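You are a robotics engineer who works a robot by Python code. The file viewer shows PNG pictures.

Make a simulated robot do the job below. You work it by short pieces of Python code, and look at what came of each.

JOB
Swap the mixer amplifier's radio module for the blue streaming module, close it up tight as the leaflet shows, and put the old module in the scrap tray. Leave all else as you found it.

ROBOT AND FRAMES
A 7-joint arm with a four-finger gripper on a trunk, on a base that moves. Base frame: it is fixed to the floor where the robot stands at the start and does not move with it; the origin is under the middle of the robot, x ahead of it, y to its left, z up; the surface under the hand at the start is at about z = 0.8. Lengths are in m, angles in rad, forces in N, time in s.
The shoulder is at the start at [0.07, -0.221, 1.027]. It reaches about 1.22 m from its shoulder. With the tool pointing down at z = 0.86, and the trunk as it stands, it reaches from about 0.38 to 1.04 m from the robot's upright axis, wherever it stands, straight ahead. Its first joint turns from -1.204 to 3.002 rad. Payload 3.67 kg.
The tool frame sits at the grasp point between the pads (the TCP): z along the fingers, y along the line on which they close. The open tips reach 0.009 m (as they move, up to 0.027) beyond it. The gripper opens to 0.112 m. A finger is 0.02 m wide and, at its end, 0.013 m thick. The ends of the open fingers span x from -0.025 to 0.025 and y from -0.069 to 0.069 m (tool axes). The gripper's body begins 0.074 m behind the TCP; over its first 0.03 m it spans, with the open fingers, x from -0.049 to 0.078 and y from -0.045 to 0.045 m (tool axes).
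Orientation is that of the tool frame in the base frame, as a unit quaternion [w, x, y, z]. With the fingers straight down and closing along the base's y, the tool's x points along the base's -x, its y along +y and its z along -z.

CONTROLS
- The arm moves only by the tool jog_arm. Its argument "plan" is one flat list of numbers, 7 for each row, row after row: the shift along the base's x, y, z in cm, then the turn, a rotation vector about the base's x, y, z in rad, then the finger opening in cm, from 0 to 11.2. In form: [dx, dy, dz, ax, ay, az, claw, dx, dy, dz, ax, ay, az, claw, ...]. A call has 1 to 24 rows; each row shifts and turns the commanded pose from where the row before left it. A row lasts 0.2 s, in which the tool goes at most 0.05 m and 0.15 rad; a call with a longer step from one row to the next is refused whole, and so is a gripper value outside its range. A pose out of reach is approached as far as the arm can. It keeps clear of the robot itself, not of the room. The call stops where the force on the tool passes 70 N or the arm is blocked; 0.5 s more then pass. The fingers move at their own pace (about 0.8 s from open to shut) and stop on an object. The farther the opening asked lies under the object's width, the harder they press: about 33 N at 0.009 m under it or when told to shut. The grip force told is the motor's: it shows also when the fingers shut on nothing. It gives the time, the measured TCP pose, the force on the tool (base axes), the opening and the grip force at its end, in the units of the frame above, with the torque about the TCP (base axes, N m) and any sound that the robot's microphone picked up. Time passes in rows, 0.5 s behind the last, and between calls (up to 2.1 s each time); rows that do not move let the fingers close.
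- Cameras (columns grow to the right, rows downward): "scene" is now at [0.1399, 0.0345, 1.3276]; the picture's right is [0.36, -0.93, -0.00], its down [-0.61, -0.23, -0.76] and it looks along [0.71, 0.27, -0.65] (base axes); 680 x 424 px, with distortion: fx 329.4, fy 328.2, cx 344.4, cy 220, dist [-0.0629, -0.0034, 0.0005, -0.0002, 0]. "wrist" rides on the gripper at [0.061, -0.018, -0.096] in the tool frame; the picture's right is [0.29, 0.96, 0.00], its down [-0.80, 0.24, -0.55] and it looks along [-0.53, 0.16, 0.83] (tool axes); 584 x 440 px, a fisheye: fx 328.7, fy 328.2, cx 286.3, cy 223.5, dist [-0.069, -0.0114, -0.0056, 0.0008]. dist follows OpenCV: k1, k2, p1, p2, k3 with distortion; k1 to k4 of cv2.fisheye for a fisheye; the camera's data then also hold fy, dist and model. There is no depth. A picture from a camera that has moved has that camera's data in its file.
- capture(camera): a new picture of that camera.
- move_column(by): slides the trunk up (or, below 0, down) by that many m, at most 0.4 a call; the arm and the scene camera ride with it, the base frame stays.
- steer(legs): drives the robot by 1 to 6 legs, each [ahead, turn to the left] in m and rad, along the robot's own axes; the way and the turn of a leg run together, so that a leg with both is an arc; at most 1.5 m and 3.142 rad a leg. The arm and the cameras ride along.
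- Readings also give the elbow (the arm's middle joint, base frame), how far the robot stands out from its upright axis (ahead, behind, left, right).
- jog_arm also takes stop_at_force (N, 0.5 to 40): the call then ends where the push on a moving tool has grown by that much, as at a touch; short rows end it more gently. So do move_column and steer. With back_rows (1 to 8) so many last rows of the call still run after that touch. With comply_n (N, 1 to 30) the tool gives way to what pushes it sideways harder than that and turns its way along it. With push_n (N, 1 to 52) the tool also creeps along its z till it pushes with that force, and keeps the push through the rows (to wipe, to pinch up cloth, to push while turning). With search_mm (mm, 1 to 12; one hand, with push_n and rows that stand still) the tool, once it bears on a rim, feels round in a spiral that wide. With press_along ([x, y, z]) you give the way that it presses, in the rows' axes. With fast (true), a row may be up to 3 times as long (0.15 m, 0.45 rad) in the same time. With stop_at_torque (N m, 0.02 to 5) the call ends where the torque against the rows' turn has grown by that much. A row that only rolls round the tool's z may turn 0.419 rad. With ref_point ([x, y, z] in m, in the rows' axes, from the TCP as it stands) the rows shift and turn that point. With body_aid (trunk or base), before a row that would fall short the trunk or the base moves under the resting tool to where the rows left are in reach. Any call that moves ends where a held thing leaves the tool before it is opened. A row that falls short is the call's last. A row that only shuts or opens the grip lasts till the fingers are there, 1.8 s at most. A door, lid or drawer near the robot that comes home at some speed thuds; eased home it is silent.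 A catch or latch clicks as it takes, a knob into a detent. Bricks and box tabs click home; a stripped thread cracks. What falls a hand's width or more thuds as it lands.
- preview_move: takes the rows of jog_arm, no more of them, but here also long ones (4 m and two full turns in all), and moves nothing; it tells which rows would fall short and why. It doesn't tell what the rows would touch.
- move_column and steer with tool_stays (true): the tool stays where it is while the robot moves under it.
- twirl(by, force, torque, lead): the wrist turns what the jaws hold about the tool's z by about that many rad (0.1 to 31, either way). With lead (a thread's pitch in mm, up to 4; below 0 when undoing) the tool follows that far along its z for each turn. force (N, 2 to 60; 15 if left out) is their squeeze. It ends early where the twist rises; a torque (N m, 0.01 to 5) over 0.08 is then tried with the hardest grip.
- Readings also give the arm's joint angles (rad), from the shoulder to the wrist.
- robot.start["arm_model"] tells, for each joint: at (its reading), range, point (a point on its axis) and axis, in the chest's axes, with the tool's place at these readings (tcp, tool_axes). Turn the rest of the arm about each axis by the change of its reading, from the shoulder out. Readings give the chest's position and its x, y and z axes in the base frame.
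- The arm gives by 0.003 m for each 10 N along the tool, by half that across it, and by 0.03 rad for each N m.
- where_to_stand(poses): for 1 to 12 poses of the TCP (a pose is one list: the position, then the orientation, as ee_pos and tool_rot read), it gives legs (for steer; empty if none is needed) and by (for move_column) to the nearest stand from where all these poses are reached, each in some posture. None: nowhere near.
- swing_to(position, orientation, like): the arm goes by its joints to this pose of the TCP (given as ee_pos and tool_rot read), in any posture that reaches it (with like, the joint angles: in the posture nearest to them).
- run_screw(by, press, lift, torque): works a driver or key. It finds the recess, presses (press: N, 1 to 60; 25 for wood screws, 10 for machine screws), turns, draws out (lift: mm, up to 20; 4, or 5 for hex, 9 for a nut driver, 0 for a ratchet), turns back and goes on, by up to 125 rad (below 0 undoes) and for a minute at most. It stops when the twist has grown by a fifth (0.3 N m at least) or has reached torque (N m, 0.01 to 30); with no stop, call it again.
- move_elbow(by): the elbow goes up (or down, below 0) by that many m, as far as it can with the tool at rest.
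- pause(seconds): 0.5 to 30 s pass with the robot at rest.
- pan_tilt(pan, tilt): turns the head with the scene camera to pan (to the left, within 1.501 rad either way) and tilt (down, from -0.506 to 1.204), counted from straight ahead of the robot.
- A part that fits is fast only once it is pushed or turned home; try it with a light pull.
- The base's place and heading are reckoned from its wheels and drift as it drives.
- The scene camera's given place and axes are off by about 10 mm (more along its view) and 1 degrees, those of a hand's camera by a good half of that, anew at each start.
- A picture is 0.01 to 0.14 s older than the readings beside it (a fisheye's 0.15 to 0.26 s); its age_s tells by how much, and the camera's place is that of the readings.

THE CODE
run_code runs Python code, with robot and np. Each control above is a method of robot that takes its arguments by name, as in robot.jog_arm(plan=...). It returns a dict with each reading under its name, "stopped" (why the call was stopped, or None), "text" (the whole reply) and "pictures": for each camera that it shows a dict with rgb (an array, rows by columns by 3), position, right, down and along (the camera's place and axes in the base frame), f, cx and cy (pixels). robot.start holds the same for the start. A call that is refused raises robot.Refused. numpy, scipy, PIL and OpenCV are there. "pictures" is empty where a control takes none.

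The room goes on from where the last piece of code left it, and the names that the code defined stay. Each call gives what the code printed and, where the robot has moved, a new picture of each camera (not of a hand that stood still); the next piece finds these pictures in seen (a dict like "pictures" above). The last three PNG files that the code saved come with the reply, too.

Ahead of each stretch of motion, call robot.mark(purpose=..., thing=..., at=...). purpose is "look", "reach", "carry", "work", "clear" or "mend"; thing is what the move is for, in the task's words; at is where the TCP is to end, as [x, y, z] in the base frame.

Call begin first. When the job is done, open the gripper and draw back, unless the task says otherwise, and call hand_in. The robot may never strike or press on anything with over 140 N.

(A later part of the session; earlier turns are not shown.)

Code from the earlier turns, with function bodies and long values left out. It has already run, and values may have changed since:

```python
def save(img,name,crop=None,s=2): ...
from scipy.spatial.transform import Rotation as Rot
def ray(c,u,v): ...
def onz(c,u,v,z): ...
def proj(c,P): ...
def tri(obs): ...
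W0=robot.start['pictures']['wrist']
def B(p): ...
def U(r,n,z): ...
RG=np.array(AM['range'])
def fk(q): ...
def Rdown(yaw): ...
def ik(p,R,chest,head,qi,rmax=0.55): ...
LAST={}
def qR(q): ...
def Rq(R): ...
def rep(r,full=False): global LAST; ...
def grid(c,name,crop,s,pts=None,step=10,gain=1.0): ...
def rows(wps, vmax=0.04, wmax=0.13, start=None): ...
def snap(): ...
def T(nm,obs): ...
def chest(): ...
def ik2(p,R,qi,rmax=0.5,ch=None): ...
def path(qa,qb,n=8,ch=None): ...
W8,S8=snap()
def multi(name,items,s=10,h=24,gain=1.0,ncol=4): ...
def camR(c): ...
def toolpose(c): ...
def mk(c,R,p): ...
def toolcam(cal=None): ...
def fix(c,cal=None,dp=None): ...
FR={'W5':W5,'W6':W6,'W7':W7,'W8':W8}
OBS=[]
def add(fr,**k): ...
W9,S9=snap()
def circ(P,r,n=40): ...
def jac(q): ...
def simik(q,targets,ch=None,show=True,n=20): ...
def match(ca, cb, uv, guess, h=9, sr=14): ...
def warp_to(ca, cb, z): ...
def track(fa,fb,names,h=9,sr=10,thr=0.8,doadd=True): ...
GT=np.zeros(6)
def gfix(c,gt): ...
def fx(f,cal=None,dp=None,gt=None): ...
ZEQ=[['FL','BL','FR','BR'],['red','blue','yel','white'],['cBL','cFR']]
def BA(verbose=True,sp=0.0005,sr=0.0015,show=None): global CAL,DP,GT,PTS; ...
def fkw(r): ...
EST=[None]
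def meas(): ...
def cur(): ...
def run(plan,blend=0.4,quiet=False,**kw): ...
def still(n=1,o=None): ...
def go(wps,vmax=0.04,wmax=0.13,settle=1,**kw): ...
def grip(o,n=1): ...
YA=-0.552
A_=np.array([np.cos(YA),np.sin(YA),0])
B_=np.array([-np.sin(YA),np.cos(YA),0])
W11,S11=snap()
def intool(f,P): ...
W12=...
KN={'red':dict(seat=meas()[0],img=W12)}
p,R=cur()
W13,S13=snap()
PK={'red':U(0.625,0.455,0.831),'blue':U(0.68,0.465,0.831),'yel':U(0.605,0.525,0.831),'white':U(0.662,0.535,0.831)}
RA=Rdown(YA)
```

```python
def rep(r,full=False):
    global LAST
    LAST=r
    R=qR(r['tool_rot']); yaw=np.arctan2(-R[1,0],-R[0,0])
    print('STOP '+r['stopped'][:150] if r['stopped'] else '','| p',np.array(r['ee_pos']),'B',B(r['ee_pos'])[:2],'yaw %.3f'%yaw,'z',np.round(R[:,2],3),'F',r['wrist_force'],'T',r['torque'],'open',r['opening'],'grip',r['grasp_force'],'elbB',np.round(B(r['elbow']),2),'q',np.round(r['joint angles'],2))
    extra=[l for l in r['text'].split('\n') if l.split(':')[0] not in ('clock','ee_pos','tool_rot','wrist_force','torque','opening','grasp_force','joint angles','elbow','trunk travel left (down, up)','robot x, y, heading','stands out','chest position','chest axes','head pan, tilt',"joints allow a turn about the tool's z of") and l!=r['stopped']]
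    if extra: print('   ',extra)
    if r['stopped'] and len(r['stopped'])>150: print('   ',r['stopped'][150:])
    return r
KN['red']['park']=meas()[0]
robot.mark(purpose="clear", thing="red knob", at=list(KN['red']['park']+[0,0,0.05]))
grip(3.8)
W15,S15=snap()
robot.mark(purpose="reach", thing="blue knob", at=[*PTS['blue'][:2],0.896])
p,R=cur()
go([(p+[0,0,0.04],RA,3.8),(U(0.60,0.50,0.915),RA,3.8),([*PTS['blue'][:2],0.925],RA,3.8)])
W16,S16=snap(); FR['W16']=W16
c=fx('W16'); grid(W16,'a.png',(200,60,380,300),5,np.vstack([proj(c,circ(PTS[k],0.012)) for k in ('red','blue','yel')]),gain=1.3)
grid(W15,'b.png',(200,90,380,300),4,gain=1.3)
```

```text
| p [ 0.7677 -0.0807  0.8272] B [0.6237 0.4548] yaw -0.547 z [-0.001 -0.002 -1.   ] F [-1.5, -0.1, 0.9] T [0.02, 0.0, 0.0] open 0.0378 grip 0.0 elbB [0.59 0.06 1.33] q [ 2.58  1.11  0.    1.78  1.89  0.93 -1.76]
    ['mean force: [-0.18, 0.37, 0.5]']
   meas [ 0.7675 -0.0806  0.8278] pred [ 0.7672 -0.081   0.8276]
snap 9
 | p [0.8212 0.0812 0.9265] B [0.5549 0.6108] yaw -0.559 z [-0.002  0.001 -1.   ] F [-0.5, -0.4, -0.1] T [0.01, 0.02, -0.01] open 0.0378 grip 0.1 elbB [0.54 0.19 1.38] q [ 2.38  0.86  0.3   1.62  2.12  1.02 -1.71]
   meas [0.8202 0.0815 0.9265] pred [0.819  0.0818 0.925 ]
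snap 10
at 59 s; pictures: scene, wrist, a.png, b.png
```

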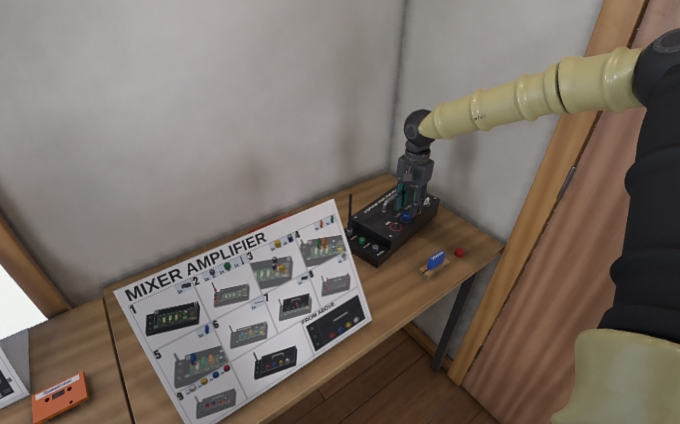

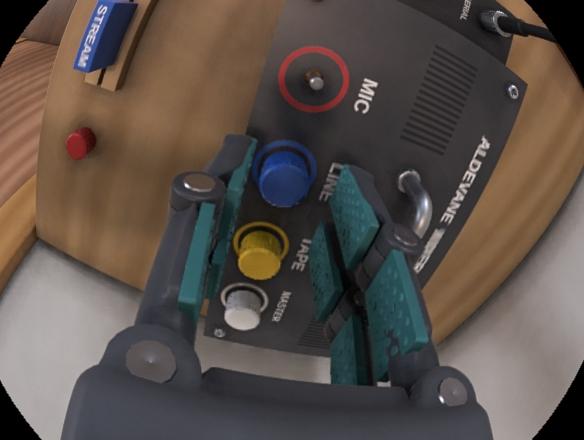

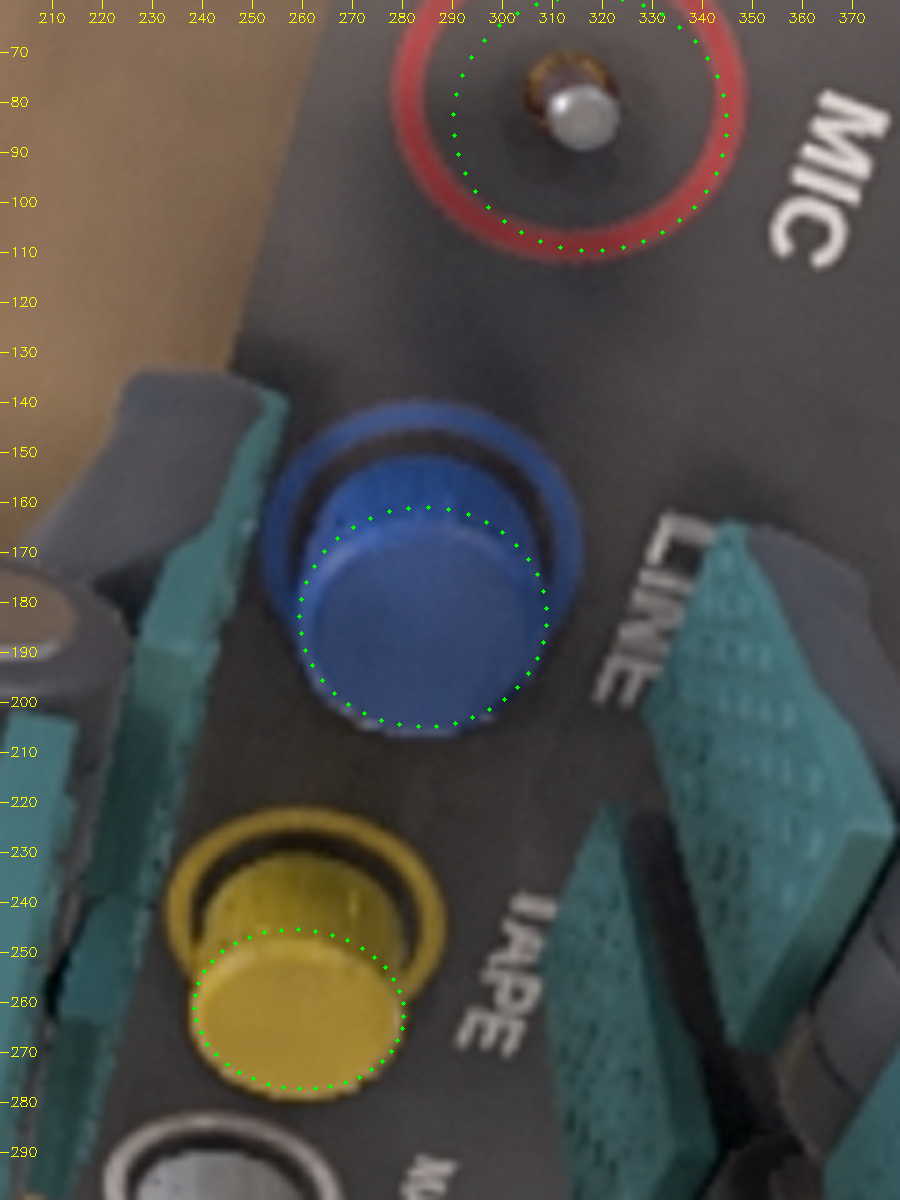

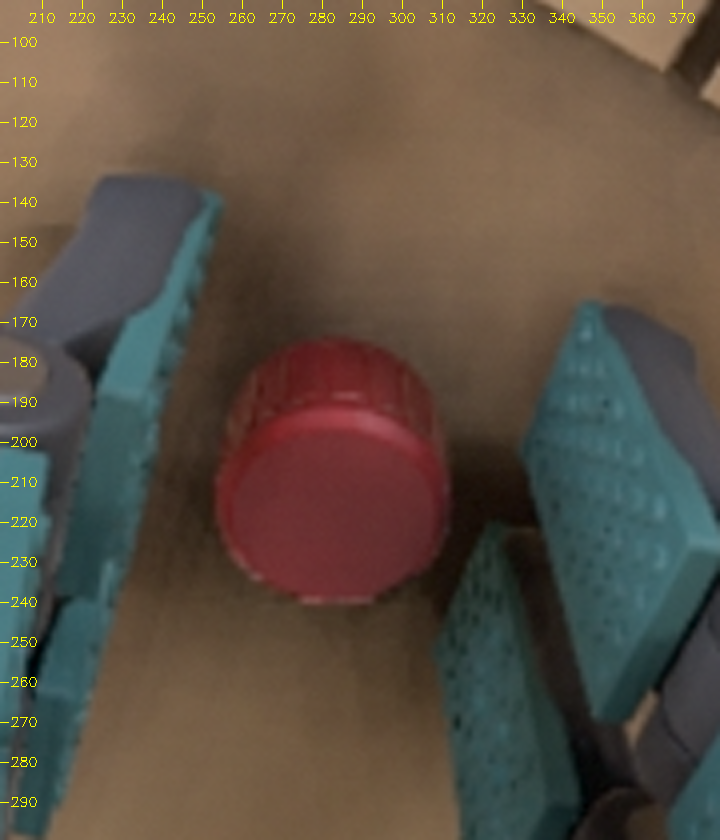

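```python
PK={'red':KN['red']['park'],'blue':U(0.602,0.525,0.8275),'yel':U(0.657,0.535,0.8275),'white':U(0.676,0.464,0.8275)}
CN={'red':'red knob','blue':'blue knob','yel':'yellow knob','white':'white knob'}
def knob_off(k,xy):
    robot.mark(purpose="reach", thing=CN[k], at=[*xy,0.896])
    r=go([([*xy,0.896],RA,3.8)],vmax=0.015,stop_at_force=8)
    if r['stopped']: return False
    c0,_=snap()
    robot.mark(purpose="work", thing=CN[k], at=[*xy,0.925])
    r=grip(1.0); c,_=snap()
    KN[k]=dict(seat=meas()[0],img=c,img0=c0)
    if not 0.019<r['opening']<0.024: return False
    r=go([([*KN[k]['seat'][:2],0.922],RA,1.0)],vmax=0.005,stop_at_force=25,settle=0)
    if r['stopped'] or r['opening']<0.019: return False
    robot.mark(purpose="carry", thing=CN[k], at=list(PK[k]))
    go([([*(0.85*PK[k][:2]+0.15*np.array(xy)),0.91],RA,1.0),(PK[k]+[0,0,0.045],RA,1.0,0.03),(PK[k]+[0,0,0.009],RA,1.0,0.02)],settle=0)
    go([(PK[k]+[0,0,-0.005],RA,1.0)],vmax=0.003,stop_at_force=3,settle=0)
    KN[k]['park']=meas()[0]
    robot.mark(purpose="clear", thing=CN[k], at=list(KN[k]['park']+[0,0,0.05]))
    grip(3.8); KN[k]['parkimg']=snap()[0]
    return True
KN['red']['parkimg']=W15
ok=knob_off('blue',PTS['blue'][:2]+0.0006*A_[:2])
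print(ok)
if ok:
    robot.mark(purpose="reach", thing="yellow knob", at=[*PTS['yel'][:2],0.896])
    p,R=cur()
    go([(p+[0,0,0.05],RA,3.8),(p+[0.005,0.01,0.09],RA,3.8),([*PTS['yel'][:2],0.925],RA,3.8)])
    W17,S17=snap(); FR['W17']=W17
    c=fx('W17'); grid(W17,'a.png',(200,20,380,300),4,np.vstack([proj(c,circ(PTS[k],0.012)) for k in ('white','blue','yel')]),gain=1.3)
```

```text
| p [0.8212 0.0818 0.8965] B [0.5545 0.6113] yaw -0.559 z [ 0.  0. -1.] F [-0.1, -0.3, -0.7] T [0.02, 0.01, -0.01] open 0.0378 grip 0.0 elbB [0.54 0.2  1.36] q [ 2.33  0.87  0.3   1.62  2.1   0.98 -1.7 ]
   meas [0.8207 0.0819 0.8962] pred [0.8195 0.0814 0.896 ]
snap 11
 | p [0.8211 0.0813 0.8967] B [0.5547 0.6108] yaw -0.559 z [ 0.  0. -1.] F [-0.5, -2.8, 1.6] T [-0.08, 0.04, -0.04] open 0.0221 grip 32.7 elbB [0.54 0.2  1.36] q [ 2.33  0.87  0.3   1.62  2.11  0.98 -1.7 ]
    ['mean force: [-1.14, -1.28, 0.82]']
   meas [0.8207 0.0814 0.8963] pred [0.82   0.0816 0.8961]
snap 12
 | p [0.8209 0.0808 0.921 ] B [0.5549 0.6103] yaw -0.549 z [-0.001  0.004 -1.   ] F [0.6, 0.7, -0.7] T [0.0, 0.01, 0.02] open 0.0221 grip 32.5 elbB [0.54 0.19 1.38] q [ 2.38  0.86  0.29  1.62  2.12  1.01 -1.72]
    ['heard: pop']
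   meas [0.8203 0.0814 0.9218] pred [0.8207 0.0814 0.922 ]
 | p [ 0.7995 -0.0146  0.8362] B [0.603  0.5252] yaw -0.549 z [ 0.003  0.003 -1.   ] F [1.1, -0.3, -0.4] T [0.01, -0.02, 0.02] open 0.0221 grip 32.5 elbB [0.57 0.14 1.34] q [ 2.4   1.    0.16  1.7   1.99  0.91 -1.74]
   meas [ 0.7993 -0.014   0.8363] pred [ 0.7986 -0.0141  0.8365]
STOP stopped in row 5: the force on the tool changed by as much as was asked; the commanded pose now lies on the row's line, as far along as the tool got | p [ 0.799  -0.0151  0.8278] B [0.603  0.5245] yaw -0.549 z [ 0.003  0.003 -1.   ] F [-0.9, -0.7, 0.4] T [0.02, 0.01, 0.04] open 0.0221 grip 32.8 elbB [0.57 0.14 1.34] q [ 2.38  1.    0.16  1.7   1.98  0.9  -1.74]
   meas [ 0.7981 -0.0149  0.8275] pred [ 0.7986 -0.0141  0.8225]
 | p [ 0.7991 -0.0146  0.8275] B [0.6027 0.5249] yaw -0.549 z [ 0.001  0.002 -1.   ] F [-0.5, -0.1, 1.4] T [-0.03, 0.03, -0.01] open 0.0383 grip 0.2 elbB [0.57 0.14 1.34] q [ 2.38  1.    0.17  1.69  1.99  0.9  -1.74]
    ['mean force: [-0.47, -0.16, 1.4]']
   meas [ 0.799  -0.0143  0.827 ] pred [ 0.7981 -0.0149  0.8275]
snap 13
True
 | p [0.8639 0.0566 0.9249] B [0.603  0.6212] yaw -0.557 z [ 0.002 -0.009 -1.   ] F [-0.3, 0.1, 0.5] T [-0.02, -0.02, -0.02] open 0.0383 grip 0.1 elbB [0.54 0.2  1.37] q [ 2.33  0.88  0.32  1.5   2.14  1.06 -1.81]
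   meas [0.8636 0.0569 0.9244] pred [0.863  0.0548 0.925 ]
snap 14
at 69 s; pictures: scene, wrist, a.png
```

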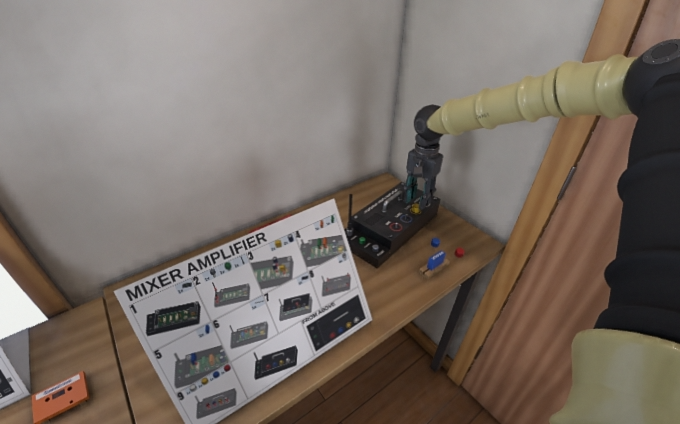

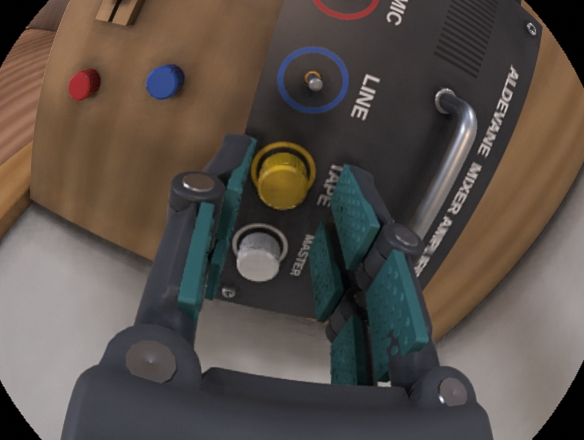

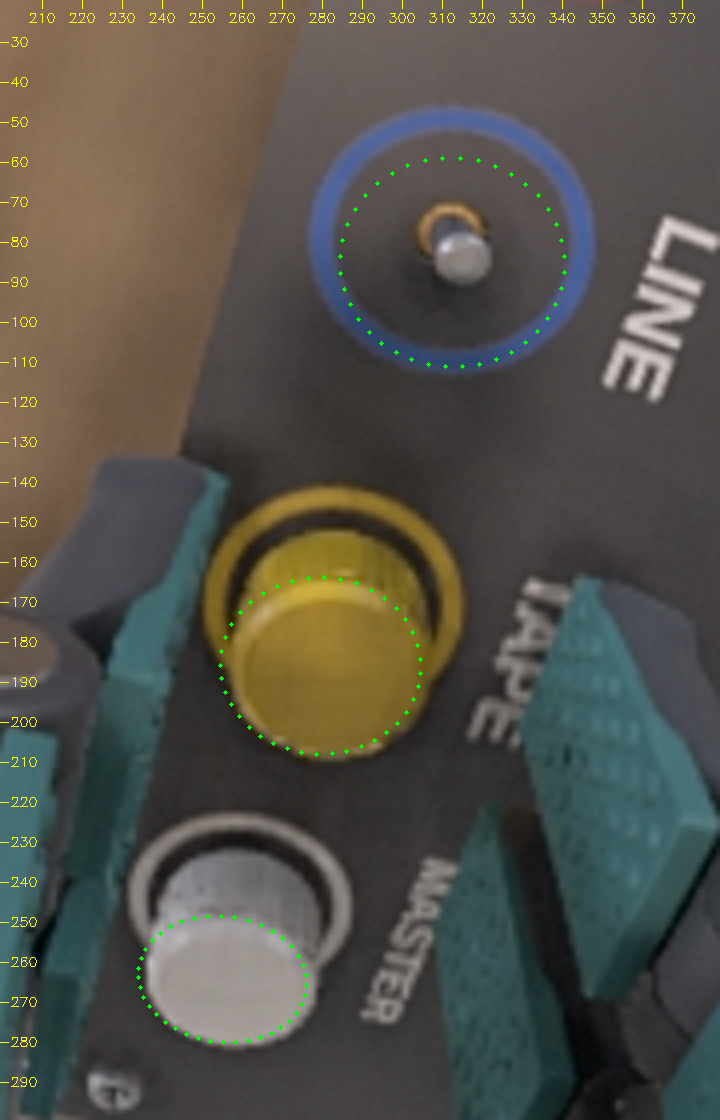

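```python
ok=knob_off('yel',PTS['yel'][:2]+0.0010*A_[:2]+0.0003*B_[:2])
print(ok)
if ok:
    robot.mark(purpose="reach", thing="white knob", at=[*PTS['white'][:2],0.896])
    p,R=cur()
    go([(p+[0,0,0.05],RA,3.8),(p+[0.005,0.01,0.09],RA,3.8),([*PTS['white'][:2],0.925],RA,3.8)])
    W18,S18=snap(); FR['W18']=W18
    c=fx('W18'); grid(W18,'a.png',(200,20,380,300),4,np.vstack([proj(c,circ(PTS[k],0.012)) for k in ('white','yel')]),gain=1.3)
```

```text
| p [0.8636 0.0549 0.8974] B [0.604  0.6197] yaw -0.551 z [-0.001 -0.004 -1.   ] F [-1.4, -0.8, -0.7] T [0.02, 0.0, 0.04] open 0.0383 grip 0.2 elbB [0.55 0.2  1.35] q [ 2.29  0.88  0.33  1.5   2.13  1.03 -1.82]
   meas [0.8636 0.0552 0.897 ] pred [0.864  0.0545 0.896 ]
snap 15
 | p [0.8635 0.0536 0.8965] B [0.6048 0.6187] yaw -0.551 z [-0.001 -0.004 -1.   ] F [-0.8, -2.4, -0.7] T [-0.02, 0.0, -0.02] open 0.0222 grip 32.9 elbB [0.55 0.2  1.35] q [ 2.29  0.88  0.33  1.49  2.13  1.03 -1.82]
    ['mean force: [-0.76, -0.84, 0.17]']
   meas [0.8636 0.054  0.8968] pred [0.8638 0.0548 0.8964]
snap 16
 | p [0.8653 0.0544 0.9208] B [0.6056 0.6205] yaw -0.551 z [-0.001 -0.002 -1.   ] F [-0.9, 0.0, -0.5] T [0.0, 0.01, 0.01] open 0.0222 grip 32.8 elbB [0.55 0.2  1.36] q [ 2.33  0.88  0.31  1.5   2.15  1.06 -1.83]
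    ['heard: pop']
   meas [0.8646 0.0537 0.9217] pred [0.8636 0.054  0.922 ]
 | p [ 0.8476 -0.0434  0.8358] B [0.658  0.5361] yaw -0.551 z [-0.001 -0.004 -1.   ] F [-0.4, -0.5, 0.1] T [0.02, -0.02, 0.0] open 0.0222 grip 32.7 elbB [0.58 0.14 1.32] q [ 2.34  1.02  0.21  1.56  2.04  0.96 -1.87]
   meas [ 0.8472 -0.0439  0.8359] pred [ 0.8462 -0.0435  0.8365]
STOP stopped in row 5: the force on the tool changed by as much as was asked; the commanded pose now lies on the row's line, as far along as the tool got | p [ 0.8466 -0.0435  0.8275] B [0.6573 0.5353] yaw -0.551 z [-0.001 -0.004 -1.   ] F [0.2, 0.1, 0.9] T [-0.01, -0.02, 0.0] open 0.0222 grip 32.5 elbB [0.58 0.14 1.32] q [ 2.32  1.02  0.21  1.56  2.04  0.95 -1.87]
   meas [ 0.846  -0.0439  0.8276] pred [ 0.8462 -0.0435  0.8225]
 | p [ 0.8471 -0.0438  0.8279] B [0.6579 0.5354] yaw -0.551 z [-0.002 -0.001 -1.   ] F [0.1, 0.4, 0.6] T [0.02, 0.02, 0.0] open 0.0378 grip 0.1 elbB [0.58 0.14 1.32] q [ 2.32  1.02  0.21  1.55  2.04  0.95 -1.87]
    ['mean force: [-0.1, 0.17, -0.1]']
   meas [ 0.8463 -0.0438  0.8282] pred [ 0.846  -0.0439  0.8276]
snap 17
True
 | p [0.9083 0.0288 0.9251] B [0.6546 0.6303] yaw -0.551 z [-0.003  0.005 -1.   ] F [0.2, -0.9, -0.6] T [-0.01, 0.02, 0.0] open 0.0378 grip 0.2 elbB [0.55 0.21 1.35] q [ 2.27  0.89  0.35  1.36  2.18  1.1  -1.93]
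   meas [0.9074 0.0286 0.9251] pred [0.9072 0.0277 0.925 ]
snap 18
at 79 s; pictures: scene, wrist, a.png
```

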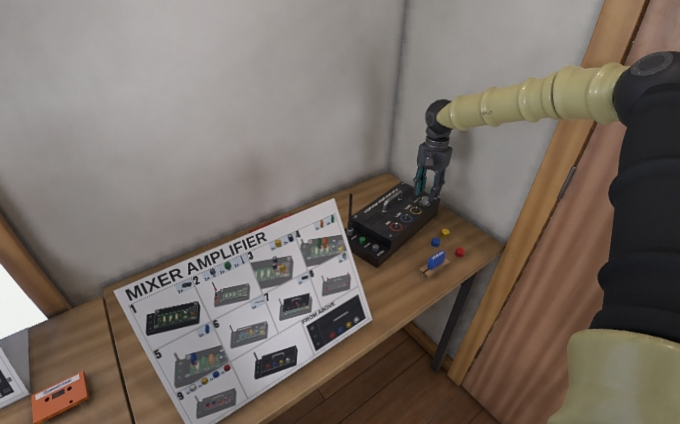

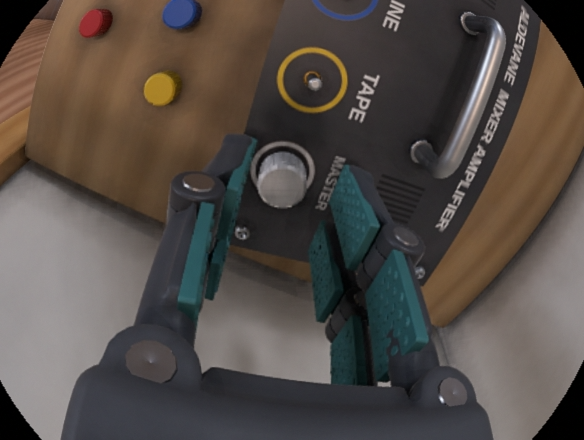

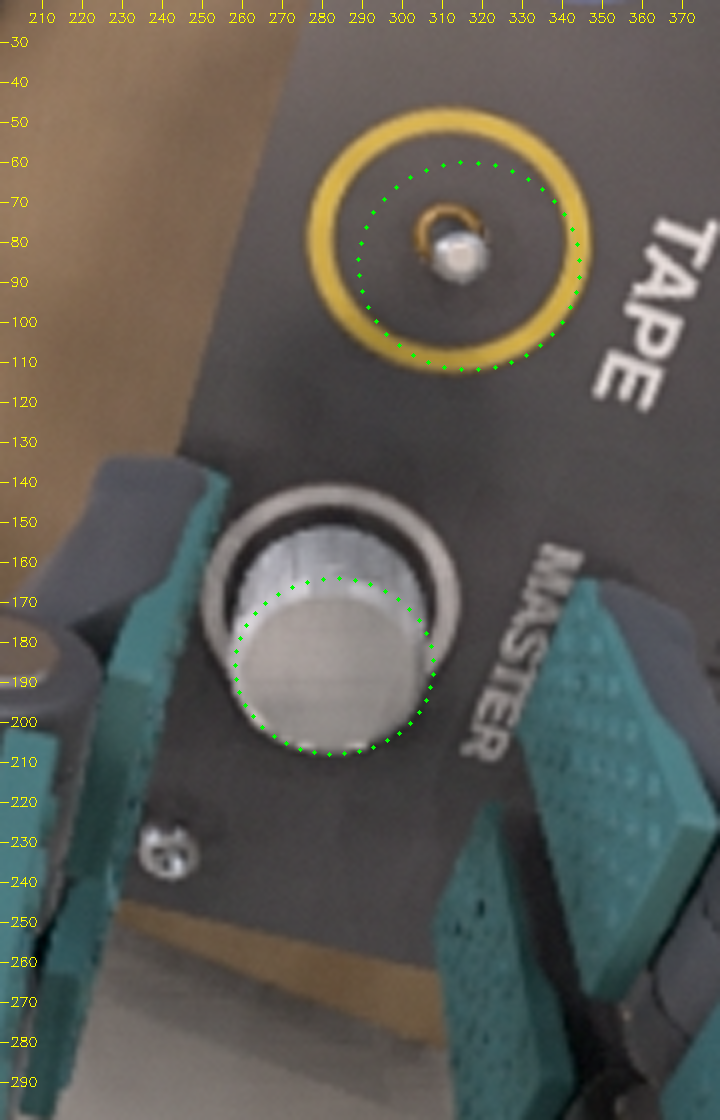

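```python
c=fx('W18'); print('table corner',B(onz(c,27,157,0.798)),B(onz(c,160,218,0.798)),B(onz(c,440,327,0.798)))
ok=knob_off('white',PTS['white'][:2]+0.0006*A_[:2]-0.0004*B_[:2])
print(ok); print({k:(v['seat'],v['park']) for k,v in KN.items()})
```

```text
table corner [0.7687 0.4001 0.798 ] [0.7673 0.5658 0.798 ] [0.7752 0.9124 0.798 ]
 | p [0.909  0.0277 0.8957] B [0.6559 0.63  ] yaw -0.551 z [-0.003  0.005 -1.   ] F [-0.2, -0.4, -0.2] T [0.04, 0.02, -0.01] open 0.0378 grip 0.0 elbB [0.55 0.21 1.33] q [ 2.23  0.89  0.35  1.36  2.17  1.06 -1.93]
   meas [0.9083 0.0275 0.8958] pred [0.9075 0.0271 0.896 ]
snap 19
 | p [0.9072 0.0269 0.8957] B [0.6551 0.6282] yaw -0.553 z [-0.003  0.003 -1.   ] F [-0.8, -0.2, 0.1] T [-0.03, 0.04, 0.04] open 0.0212 grip 33.5 elbB [0.55 0.21 1.33] q [ 2.23  0.89  0.35  1.36  2.17  1.06 -1.93]
    ['mean force: [-0.58, -0.56, -0.08]']
   meas [0.9071 0.027  0.8958] pred [0.9078 0.0272 0.8959]
snap 20
 | p [0.9061 0.0273 0.9224] B [0.654  0.6277] yaw -0.551 z [-0.003  0.005 -1.   ] F [-0.3, -0.3, 0.6] T [0.0, 0.03, -0.01] open 0.0212 grip 33.0 elbB [0.55 0.2  1.35] q [ 2.27  0.89  0.34  1.37  2.18  1.09 -1.93]
    ['heard: pop']
   meas [0.9066 0.0276 0.9225] pred [0.9071 0.027  0.922 ]
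 | p [ 0.8122 -0.1091  0.8347] B [0.6758 0.4636] yaw -0.553 z [ 0.002  0.001 -1.   ] F [0.4, 0.3, 0.3] T [0.03, -0.01, 0.0] open 0.0212 grip 32.3 elbB [0.6  0.06 1.31] q [ 2.54  1.15  0.06  1.66  1.92  0.99 -1.86]
   meas [ 0.812  -0.109   0.8351] pred [ 0.8127 -0.1089  0.8365]
STOP stopped in row 5: the force on the tool changed by as much as was asked; the commanded pose now lies on the row's line, as far along as the tool got | p [ 0.8131 -0.1098  0.8272] B [0.6769 0.4637] yaw -0.553 z [ 0.001  0.004 -1.   ] F [-0.9, 0.0, 0.9] T [0.02, 0.07, 0.01] open 0.0212 grip 33.1 elbB [0.59 0.06 1.31] q [ 2.52  1.16  0.07  1.65  1.92  0.98 -1.86]
   meas [ 0.8128 -0.1094  0.8272] pred [ 0.8127 -0.1089  0.8225]
 | p [ 0.8143 -0.1102  0.8279] B [0.6781 0.4642] yaw -0.553 z [ 0.001 -0.004 -1.   ] F [-0.2, 0.5, -0.4] T [0.03, 0.02, -0.02] open 0.0372 grip 0.0 elbB [0.6  0.07 1.31] q [ 2.51  1.15  0.07  1.65  1.92  0.98 -1.86]
    ['mean force: [0.02, -0.09, 0.0]']
   meas [ 0.8131 -0.1095  0.8281] pred [ 0.8128 -0.1094  0.8272]
snap 21
True
{'red': (array([0.7742, 0.1088, 0.8966]), array([ 0.7672, -0.081 ,  0.8276])), 'blue': (array([0.8207, 0.0814, 0.8963]), array([ 0.7981, -0.0149,  0.8275])), 'yel': (array([0.8636, 0.054 , 0.8968]), array([ 0.846 , -0.0439,  0.8276])), 'white': (array([0.9071, 0.027 , 0.8958]), array([ 0.8128, -0.1094,  0.8272]))}
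at 88 s; pictures: scene, wrist
```

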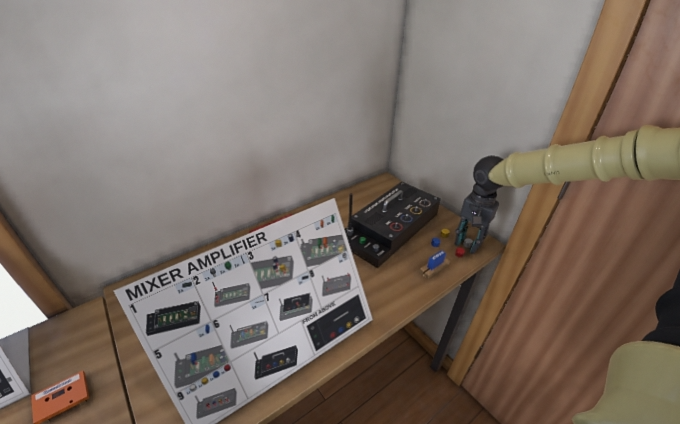

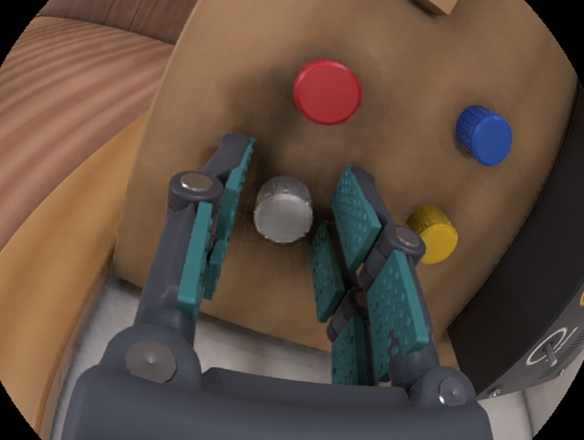

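```python
ZT=0.798
c6=fx('W6'); c5=fx('W5')
DR={}
for n,(u,v) in dict(tip=(290.7,209.2),neck=(273,154),butt=(253.5,86.5),rub0=(256.5,100),rub1=(268.5,139)).items():
    DR[n]=onz(c6,u,v,ZT+0.016); print(n,DR[n],B(DR[n]))
print('widths',[np.linalg.norm(onz(c6,*a,ZT+.016)-onz(c6,*b,ZT+.016)).round(4) for a,b in (((242,96),(266.5,91)),((245.3,103.5),(267.3,96.5)),((251.5,121),(273.7,114.5)),((260,141.5),(276.7,136)),((262,149),(281,146)))])
T('tip',[(c6,290.7,209.2),(c5,246.6,280.5)]);T('neck',[(c6,273,154),(c5,238.3,247.5)])
T('trayA',[(c6,228.5,172.5),(c5,203.7,254.5)]);T('trayB',[(c6,263.3,226.5),(c5,225.5,291.5)]);T('trayC',[(c6,190.5,256.5),(c5,170,301.7)]);T('trayD',[(c6,155.5,212),(c5,147,269)])
for n,(u,v) in dict(standR=(132.5,126),standL=(390,3),supR=(172,89),supL=(333,13),tback=(484,158),tback2=(140,293)).items(): print(n,B(onz(c6,u,v,ZT)))
for n,(u,v) in dict(BL=(317,31.5),BR=(93,124),edge=(200,57),gap=(362,5)).items(): print(n,B(onz(c5,u,v,ZT)))
T('leafTL',[(c5,386.5,200.5),(gfix(fix(W0),GT),563.5,274)])
for z in (1.05,1.06,1.07): print(z,B(onz(c5,386.5,200.5,z)),B(onz(c5,135,263,z)),B(onz(c6,226,0,z)),B(onz(c6,80,104,z)),B(onz(c6,12,181,z)))
```

```text
tip [0.6775 0.5634 0.814 ] [0.125  0.8722 0.814 ]
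neck [0.6016 0.506  0.814 ] [0.1071 0.7787 0.814 ]
butt [0.518  0.4467 0.814 ] [0.0848 0.6787 0.814 ]
rub0 [0.5347 0.4571 0.814 ] [0.0903 0.6977 0.814 ]
rub1 [0.5825 0.4921 0.814 ] [0.1022 0.7556 0.814 ]
widths [np.float64(0.0335), np.float64(0.0312), np.float64(0.0317), np.float64(0.0247), np.float64(0.0271)]
tip [0.699  0.5721 0.7751] B [0.1351 0.8931 0.7751] [array([-0.3, -0. ]), array([0.2, 0.1])]
neck [0.6081 0.509  0.7957] B [0.1099 0.7853 0.7957] [array([0.7, 0. ]), array([-0.5, -0.1])]
trayA [0.6588 0.4549 0.7995] B [0.1838 0.7792 0.7995] [array([ 0.2, -0. ]), array([-0.1, -0. ])]
trayB [0.7314 0.5369 0.8015] B [0.1827 0.8887 0.8015] [array([0.1, 0. ]), array([-0.1, -0. ])]
trayC [0.8396 0.4344 0.8045] B [0.3318 0.8852 0.8045] [array([ 0.3, -0.1]), array([-0.2,  0. ])]
trayD [0.7716 0.3544 0.8   ] B [0.3349 0.7803 0.8   ] [array([ 0.5, -0.2]), array([-0.4,  0.1])]
standR [0.279  0.6349 0.798 ]
standL [-0.1425  0.6398  0.798 ]
supR [0.1909 0.6224 0.798 ]
supL [-0.058   0.6287  0.798 ]
tback [-0.2176  0.9335  0.798 ]
tback2 [0.5108 0.9223 0.798 ]
BL [-0.1461  0.4412  0.798 ]
BR [0.2734 0.4424 0.798 ]
edge [0.0361 0.422  0.798 ]
gap [-0.2279  0.4111  0.798 ]
leafTL [0.2926 0.5357 1.0618] B [-0.142   0.5937  1.0618] [array([-0.2,  0.2]), array([ 0.2, -0.3])]
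1.05 [-0.1445  0.6012  1.05  ] [0.1315 0.5976 1.05  ] [0.0357 0.595  1.05  ] [0.1612 0.5938 1.05  ] [0.2888 0.5904 1.05  ]
1.06 [-0.1426  0.5947  1.06  ] [0.1226 0.5912 1.06  ] [0.0347 0.597  1.06  ] [0.1539 0.5958 1.06  ] [0.2751 0.5926 1.06  ]
1.07 [-0.1408  0.5882  1.07  ] [0.1137 0.5849 1.07  ] [0.0338 0.599  1.07  ] [0.1466 0.5979 1.07  ] [0.2614 0.5948 1.07  ]
at 88 s; pictures: none, as the robot has not moved
```

```python
LEAF=np.array([U(r_,0.442+0.152*t,0.798+0.264*t) for r_ in np.linspace(-0.145,0.278,22) for t in np.linspace(0,1,14)])
def segd(a,b,P):
    d=b-a; t=np.clip((P-a)@d/(d@d),0,1); return np.linalg.norm(P-a-t[:,None]*d,axis=1).min()
def simik(q,targets,ch=None,show=True,n=20):
    c,h=chest() if ch is None else ch
    C=Rot.from_rotvec([0,0,h]).as_matrix(); q=np.array(q,float)
    for tg in targets:
        p1,R1=tg[:2]
        p1=C.T@(np.array(p1)-c); R1=C.T@R1; mx=-9; cl=9; cl2=9; lim=9; j6=9
        for k in range(n+3):
            J,p,R,pt=jac(q); m=max(1,n-k)
            e=np.r_[p1-p,Rot.from_matrix(R1@R.T).as_rotvec()]/m
            q=q+J.T@np.linalg.solve(J@J.T+1e-6*np.eye(6),e)
            E=C@pt[3]+c; Wp=C@pt[5]+c; Tp=C@(p+0.027*R[:,2])+c
            mx=max(mx,B(E)[0]); cl=min(cl,segd(E,Wp,LEAF)); cl2=min(cl2,segd(Tp,Wp,LEAF)); lim=min(lim,(q-RG[:,0]).min(),(RG[:,1]-q).min()); j6=min(j6,abs(q[5]))
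        if show: print(np.round(q,2),'elb',np.round(B(E),2),'maxr %.2f fore %.3f hand %.3f lim %.2f j6 %.2f'%(mx,cl,cl2,lim,j6))
    return q
def Rpitch(yaw,pitch):
    # fingers down at pitch 0; the fingers swing toward the heading 'yaw' as pitch grows
    return Rot.from_rotvec([0,0,yaw]).as_matrix()@Rot.from_rotvec([0,-pitch,0]).as_matrix()@np.diag([-1.,1,-1])
dd=DR['tip']-DR['butt']; YD=np.arctan2(dd[1],dd[0]); print('YD',YD)
YN=0.825
seq=[(U(.67,.47,.92),RA),(U(.45,.64,1.12),Rdown(0.0)),(U(.2,.75,1.12),Rdown(0.45)),(U(.10,.745,1.0),Rdown(YD)),(U(.098,.738,.827),Rdown(YD)),(U(.10,.745,1.12),Rdown(YD)),(U(.35,.55,1.12),Rdown(YN)),(U(.345,.415,.827),Rdown(YN)),(U(.345,.41,.88),Rdown(YN)),(U(.345,.32,.87),Rpitch(YN,0.8)),(U(.345,.31,.814),Rpitch(YN,1.571)),(U(.345,.37,.814),Rpitch(YN,1.571)),(U(.36,.37,.9),Rpitch(YN,1.571)),(U(.42,.45,1.08),Rpitch(YN,0.7)),(U(.46,.58,1.07),Rdown(YN-0.8))]
q=simik(LAST['joint angles'],seq)
```

```text
YD 0.6314626855820998
[ 2.7   1.13  0.03  1.67  1.96  1.12 -1.87] elb [0.59 0.04 1.34] maxr 0.60 fore 0.410 hand 0.393 lim 0.26 j6 0.99
[ 2.55  0.78  0.46  1.64  2.21  1.29 -2.14] elb [0.5  0.17 1.45] maxr 0.59 fore 0.321 hand 0.180 lim 0.27 j6 1.13
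[ 2.35  0.45  0.74  1.57  2.3   1.25 -2.29] elb [0.38 0.32 1.47] maxr 0.50 fore 0.300 hand 0.114 lim 0.42 j6 1.24
[ 2.23  0.34  0.76  1.67  2.22  1.06 -2.28] elb [0.34 0.39 1.44] maxr 0.38 fore 0.215 hand 0.151 lim 0.56 j6 1.06
[ 2.04  0.28  0.66  1.68  2.09  0.83 -2.19] elb [0.32 0.45 1.36] maxr 0.34 fore 0.095 hand 0.144 lim 0.64 j6 0.83
[ 2.34  0.36  0.82  1.61  2.31  1.23 -2.33] elb [0.34 0.35 1.48] maxr 0.34 fore 0.095 hand 0.144 lim 0.55 j6 0.85
[ 2.63  0.92  0.61  1.97  2.08  1.36 -2.66] elb [0.53 0.11 1.43] maxr 0.53 fore 0.278 hand 0.031 lim 0.34 j6 1.22
[ 2.42  1.13  0.31  2.3   1.52  1.01 -2.38] elb [0.59 0.09 1.3 ] maxr 0.59 fore 0.163 hand 0.072 lim 0.21 j6 1.01
[ 2.56  1.17  0.3   2.33  1.6   1.11 -2.43] elb [0.6  0.06 1.31] maxr 0.60 fore 0.163 hand 0.072 lim 0.18 j6 1.02
[ 2.33  2.36  0.67  2.67  0.87  1.12 -2.88] elb [ 0.42 -0.29  0.89] maxr 0.62 fore 0.192 hand 0.086 lim -0.16 j6 1.11
[ 2.09  2.51  0.37  2.42  0.89 -0.17 -3.38] elb [ 0.33 -0.38  0.92] maxr 0.42 fore 0.360 hand 0.126 lim -0.38 j6 0.01
[ 2.31  2.58  0.32  2.39  0.89  0.02 -3.42] elb [ 0.31 -0.33  0.83] maxr 0.33 fore 0.301 hand 0.083 lim -0.42 j6 0.00
[ 2.35  2.61  0.49  2.51  0.93  0.22 -3.33] elb [ 0.31 -0.32  0.82] maxr 0.31 fore 0.301 hand 0.083 lim -0.41 j6 0.03
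[ 2.83  1.79  0.69  2.39  1.36  1.35 -2.66] elb [ 0.6  -0.1   1.06] maxr 0.60 fore 0.321 hand 0.122 lim -0.30 j6 0.33
[ 2.5   1.01  0.61  1.8   1.98  1.38 -2.04] elb [0.56 0.12 1.37] maxr 0.62 fore 0.289 hand 0.172 lim 0.14 j6 1.29
at 88 s; pictures: none, as the robot has not moved
```

```python
def Rp2(yaw,pitch):
    # as Rpitch but rolled half a turn: camera on the far side, then on top
    return Rpitch(yaw,pitch)@Rot.from_rotvec([0,0,np.pi]).as_matrix()
c0,h0=chest()
for up in (0.12,0.2):
    print('up',up)
    seq=[(U(.55,.60,1.10),Rdown(-1.2)),(U(.35,.72,1.13),Rdown(-1.9)),(U(.11,.76,1.08),Rdown(YD-np.pi)),(U(.098,.738,.827),Rdown(YD-np.pi)),(U(.10,.745,1.12),Rdown(YD-np.pi)),(U(.37,.6,1.12),Rdown(YN-np.pi)),(U(.36,.415,.827),Rp2(YN,0)),(U(.36,.41,.88),Rp2(YN,0)),(U(.36,.35,.87),Rp2(YN,0.8)),(U(.36,.32,.814),Rp2(YN,1.571)),(U(.36,.37,.814),Rp2(YN,1.571)),(U(.37,.37,.9),Rp2(YN,1.571)),(U(.42,.45,1.08),Rp2(YN,0.7)),(U(.46,.58,1.07),Rdown(YN-np.pi+0.8)),(U(.46,.58,1.05),RA),(U(.70,.625,1.05),RA),(U(.676,.746,1.05),RA),(U(.438,.70,1.05),RA)]
    q=simik(LAST['joint angles'],seq,ch=(c0+[0,0,up],h0))
```

```text
up 0.12
[ 2.5   0.82  0.21  1.65  2.2   1.05 -1.1 ] elb [0.52 0.17 1.54] maxr 0.60 fore 0.374 hand 0.272 lim 0.45 j6 0.99
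[ 2.41  0.43  0.3   1.61  2.49  0.96 -0.28] elb [0.38 0.31 1.6 ] maxr 0.52 fore 0.320 hand 0.150 lim 0.37 j6 0.96
[2.35 0.03 0.34 1.63 2.77 0.79 0.47] elb [0.19 0.4  1.62] maxr 0.38 fore 0.291 hand 0.139 lim 0.09 j6 0.79
[ 2.02 -0.08  0.24  1.6   2.72  0.46  0.53] elb [0.16 0.5  1.46] maxr 0.19 fore 0.119 hand 0.145 lim 0.09 j6 0.46
[2.42 0.03 0.36 1.67 2.79 0.83 0.47] elb [0.19 0.38 1.64] maxr 0.19 fore 0.119 hand 0.144 lim 0.07 j6 0.47
[2.6  0.44 0.08 1.9  2.53 0.79 0.08] elb [0.37 0.24 1.66] maxr 0.37 fore 0.282 hand 0.056 lim 0.09 j6 0.77
[ 2.18  0.25 -0.22  2.2   2.33 -0.06  0.26] elb [0.33 0.41 1.53] maxr 0.38 fore 0.169 hand 0.086 lim 0.32 j6 0.01
[ 2.31  0.29 -0.23  2.25  2.31  0.03  0.24] elb [0.34 0.37 1.58] maxr 0.34 fore 0.170 hand 0.086 lim 0.26 j6 0.00
[ 2.05  0.43 -0.46  2.48  2.39 -1.28 -0.19] elb [0.42 0.39 1.46] maxr 0.42 fore 0.197 hand 0.099 lim 0.03 j6 0.05
[ 1.51  0.79 -0.11  2.17  1.97 -2.02 -0.51] elb [0.54 0.29 1.21] maxr 0.54 fore 0.340 hand 0.122 lim -0.01 j6 1.33
[ 1.56  0.76 -0.07  2.15  2.05 -1.94 -0.47] elb [0.54 0.31 1.23] maxr 0.54 fore 0.300 hand 0.095 lim -0.00 j6 1.94
[ 1.8   0.76 -0.25  2.3   2.03 -1.93 -0.45] elb [0.54 0.3  1.32] maxr 0.54 fore 0.300 hand 0.095 lim 0.06 j6 1.93
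[ 2.59  0.1  -0.63  2.41  2.   -0.78  0.48] elb [0.24 0.29 1.7 ] maxr 0.54 fore 0.323 hand 0.129 lim 0.02 j6 0.78
[ 2.27 -0.23 -0.71  1.84  0.91 -0.88  1.07] elb [0.1  0.44 1.58] maxr 0.24 fore 0.293 hand 0.171 lim 0.13 j6 0.64
[ 2.35 -0.08 -0.53  1.84  0.67 -0.72  0.28] elb [0.17 0.41 1.61] maxr 0.17 fore 0.278 hand 0.182 lim 0.18 j6 0.72
[ 2.12  0.22 -0.67  1.26  0.56 -0.99  0.27] elb [0.33 0.42 1.51] maxr 0.33 fore 0.278 hand 0.182 lim 0.34 j6 0.73
[ 1.96  0.19 -0.64  0.94  0.57 -1.15  0.46] elb [0.33 0.46 1.44] maxr 0.33 fore 0.363 hand 0.420 lim 0.59 j6 0.99
[ 2.22 -0.15 -0.52  1.58  0.68 -0.87  0.45] elb [0.14 0.45 1.56] maxr 0.33 fore 0.283 hand 0.192 lim 0.25 j6 0.87
up 0.2
[ 2.38  0.83  0.22  1.65  2.16  0.94 -1.08] elb [0.53 0.2  1.59] maxr 0.60 fore 0.376 hand 0.272 lim 0.46 j6 0.94
[ 2.31  0.43  0.3   1.62  2.44  0.85 -0.24] elb [0.39 0.34 1.65] maxr 0.53 fore 0.321 hand 0.150 lim 0.42 j6 0.85
[2.24 0.02 0.33 1.63 2.72 0.69 0.51] elb [0.19 0.44 1.65] maxr 0.39 fore 0.291 hand 0.139 lim 0.14 j6 0.69
[ 1.88 -0.09  0.22  1.51  2.67  0.41  0.57] elb [0.16 0.53 1.48] maxr 0.19 fore 0.123 hand 0.145 lim 0.15 j6 0.41
[2.32 0.02 0.35 1.68 2.73 0.72 0.52] elb [0.19 0.42 1.68] maxr 0.19 fore 0.123 hand 0.144 lim 0.13 j6 0.42
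[2.48 0.43 0.08 1.91 2.48 0.66 0.12] elb [0.38 0.28 1.7 ] maxr 0.38 fore 0.283 hand 0.056 lim 0.14 j6 0.65
[ 1.99  0.21 -0.22  2.1   2.36 -0.17  0.28] elb [0.32 0.46 1.53] maxr 0.38 fore 0.169 hand 0.086 lim 0.40 j6 0.00
[ 2.11  0.23 -0.23  2.18  2.33 -0.12  0.27] elb [0.33 0.43 1.58] maxr 0.33 fore 0.170 hand 0.086 lim 0.34 j6 0.12
[ 1.82  0.38 -0.37  2.36  2.46 -1.39 -0.15] elb [0.41 0.43 1.44] maxr 0.41 fore 0.197 hand 0.099 lim 0.15 j6 0.20
[ 1.31  0.62 -0.07  2.    2.15 -2.15 -0.38] elb [0.49 0.34 1.21] maxr 0.49 fore 0.324 hand 0.122 lim -0.14 j6 1.44
[ 1.37  0.6  -0.04  1.98  2.21 -2.07 -0.35] elb [0.48 0.36 1.23] maxr 0.49 fore 0.290 hand 0.095 lim -0.14 j6 2.07
[ 1.56  0.61 -0.18  2.15  2.16 -2.08 -0.36] elb [0.49 0.36 1.31] maxr 0.49 fore 0.290 hand 0.095 lim -0.07 j6 2.07
[ 2.36  0.1  -0.61  2.38  2.16 -0.95  0.36] elb [0.26 0.38 1.7 ] maxr 0.49 fore 0.323 hand 0.129 lim -0.03 j6 0.95
[ 2.13 -0.24 -0.72  1.83  1.08 -0.84  0.96] elb [0.1  0.48 1.6 ] maxr 0.26 fore 0.293 hand 0.171 lim 0.15 j6 0.70
[ 2.19 -0.11 -0.56  1.83  0.89 -0.68  0.12] elb [0.16 0.46 1.63] maxr 0.16 fore 0.278 hand 0.182 lim 0.16 j6 0.68
[ 1.97  0.19 -0.73  1.25  0.75 -0.96  0.18] elb [0.33 0.46 1.53] maxr 0.33 fore 0.278 hand 0.182 lim 0.31 j6 0.69
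[ 1.83  0.16 -0.72  0.92  0.74 -1.11  0.4 ] elb [0.32 0.48 1.46] maxr 0.33 fore 0.371 hand 0.420 lim 0.56 j6 0.96
[ 2.08 -0.19 -0.59  1.56  0.86 -0.83  0.33] elb [0.13 0.49 1.58] maxr 0.32 fore 0.284 hand 0.192 lim 0.21 j6 0.83
at 88 s; pictures: none, as the robot has not moved
```

```python
robot.mark(purpose="reach", thing="screwdriver", at=list(U(0.098,0.738,0.827)))
rep(robot.move_column(by=0.16)); EST[0]=None
plan=rows([(U(.52,.62,1.10),Rdown(-1.25),5.5),(U(.33,.74,1.13),Rdown(-1.95),5.5),(U(.12,.76,1.10),Rdown(YD-np.pi),5.5)],vmax=0.045)
print(len(plan),robot.preview_move(plan=[float(x) for r_ in plan for x in r_])['text'])
run(plan+still(1,5.5))
W19,S19=snap(); FR['W19']=W19
c=fx('W19'); grid(W19,'a.png',(120,0,460,330),4,proj(c,list(DR.values())),step=20)
```

```text
| p [ 0.8132 -0.1093  0.9868] B [0.6766 0.4641] yaw -0.553 z [ 0.001 -0.004 -1.   ] F [0.7, 0.1, 0.4] T [-0.02, -0.01, 0.01] open 0.0375 grip 0.2 elbB [0.6  0.07 1.47] q [ 2.52  1.15  0.08  1.65  1.92  0.99 -1.86]
17 every row is in reach
 | p [0.5983 0.4824 1.1001] B [0.1205 0.759 ] yaw -2.509 z [ 0.001 -0.004 -1.   ] F [0.2, -1.1, 0.1] T [0.0, -0.03, -0.01] open 0.0555 grip 0.0 elbB [0.27 0.41 1.61] q [2.26 0.18 0.5  1.63 2.46 0.86 0.68]
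   meas [0.5984 0.4841 1.1005] pred [0.5986 0.4834 1.1   ]
snap 22
at 94 s; pictures: scene, wrist, a.png
```

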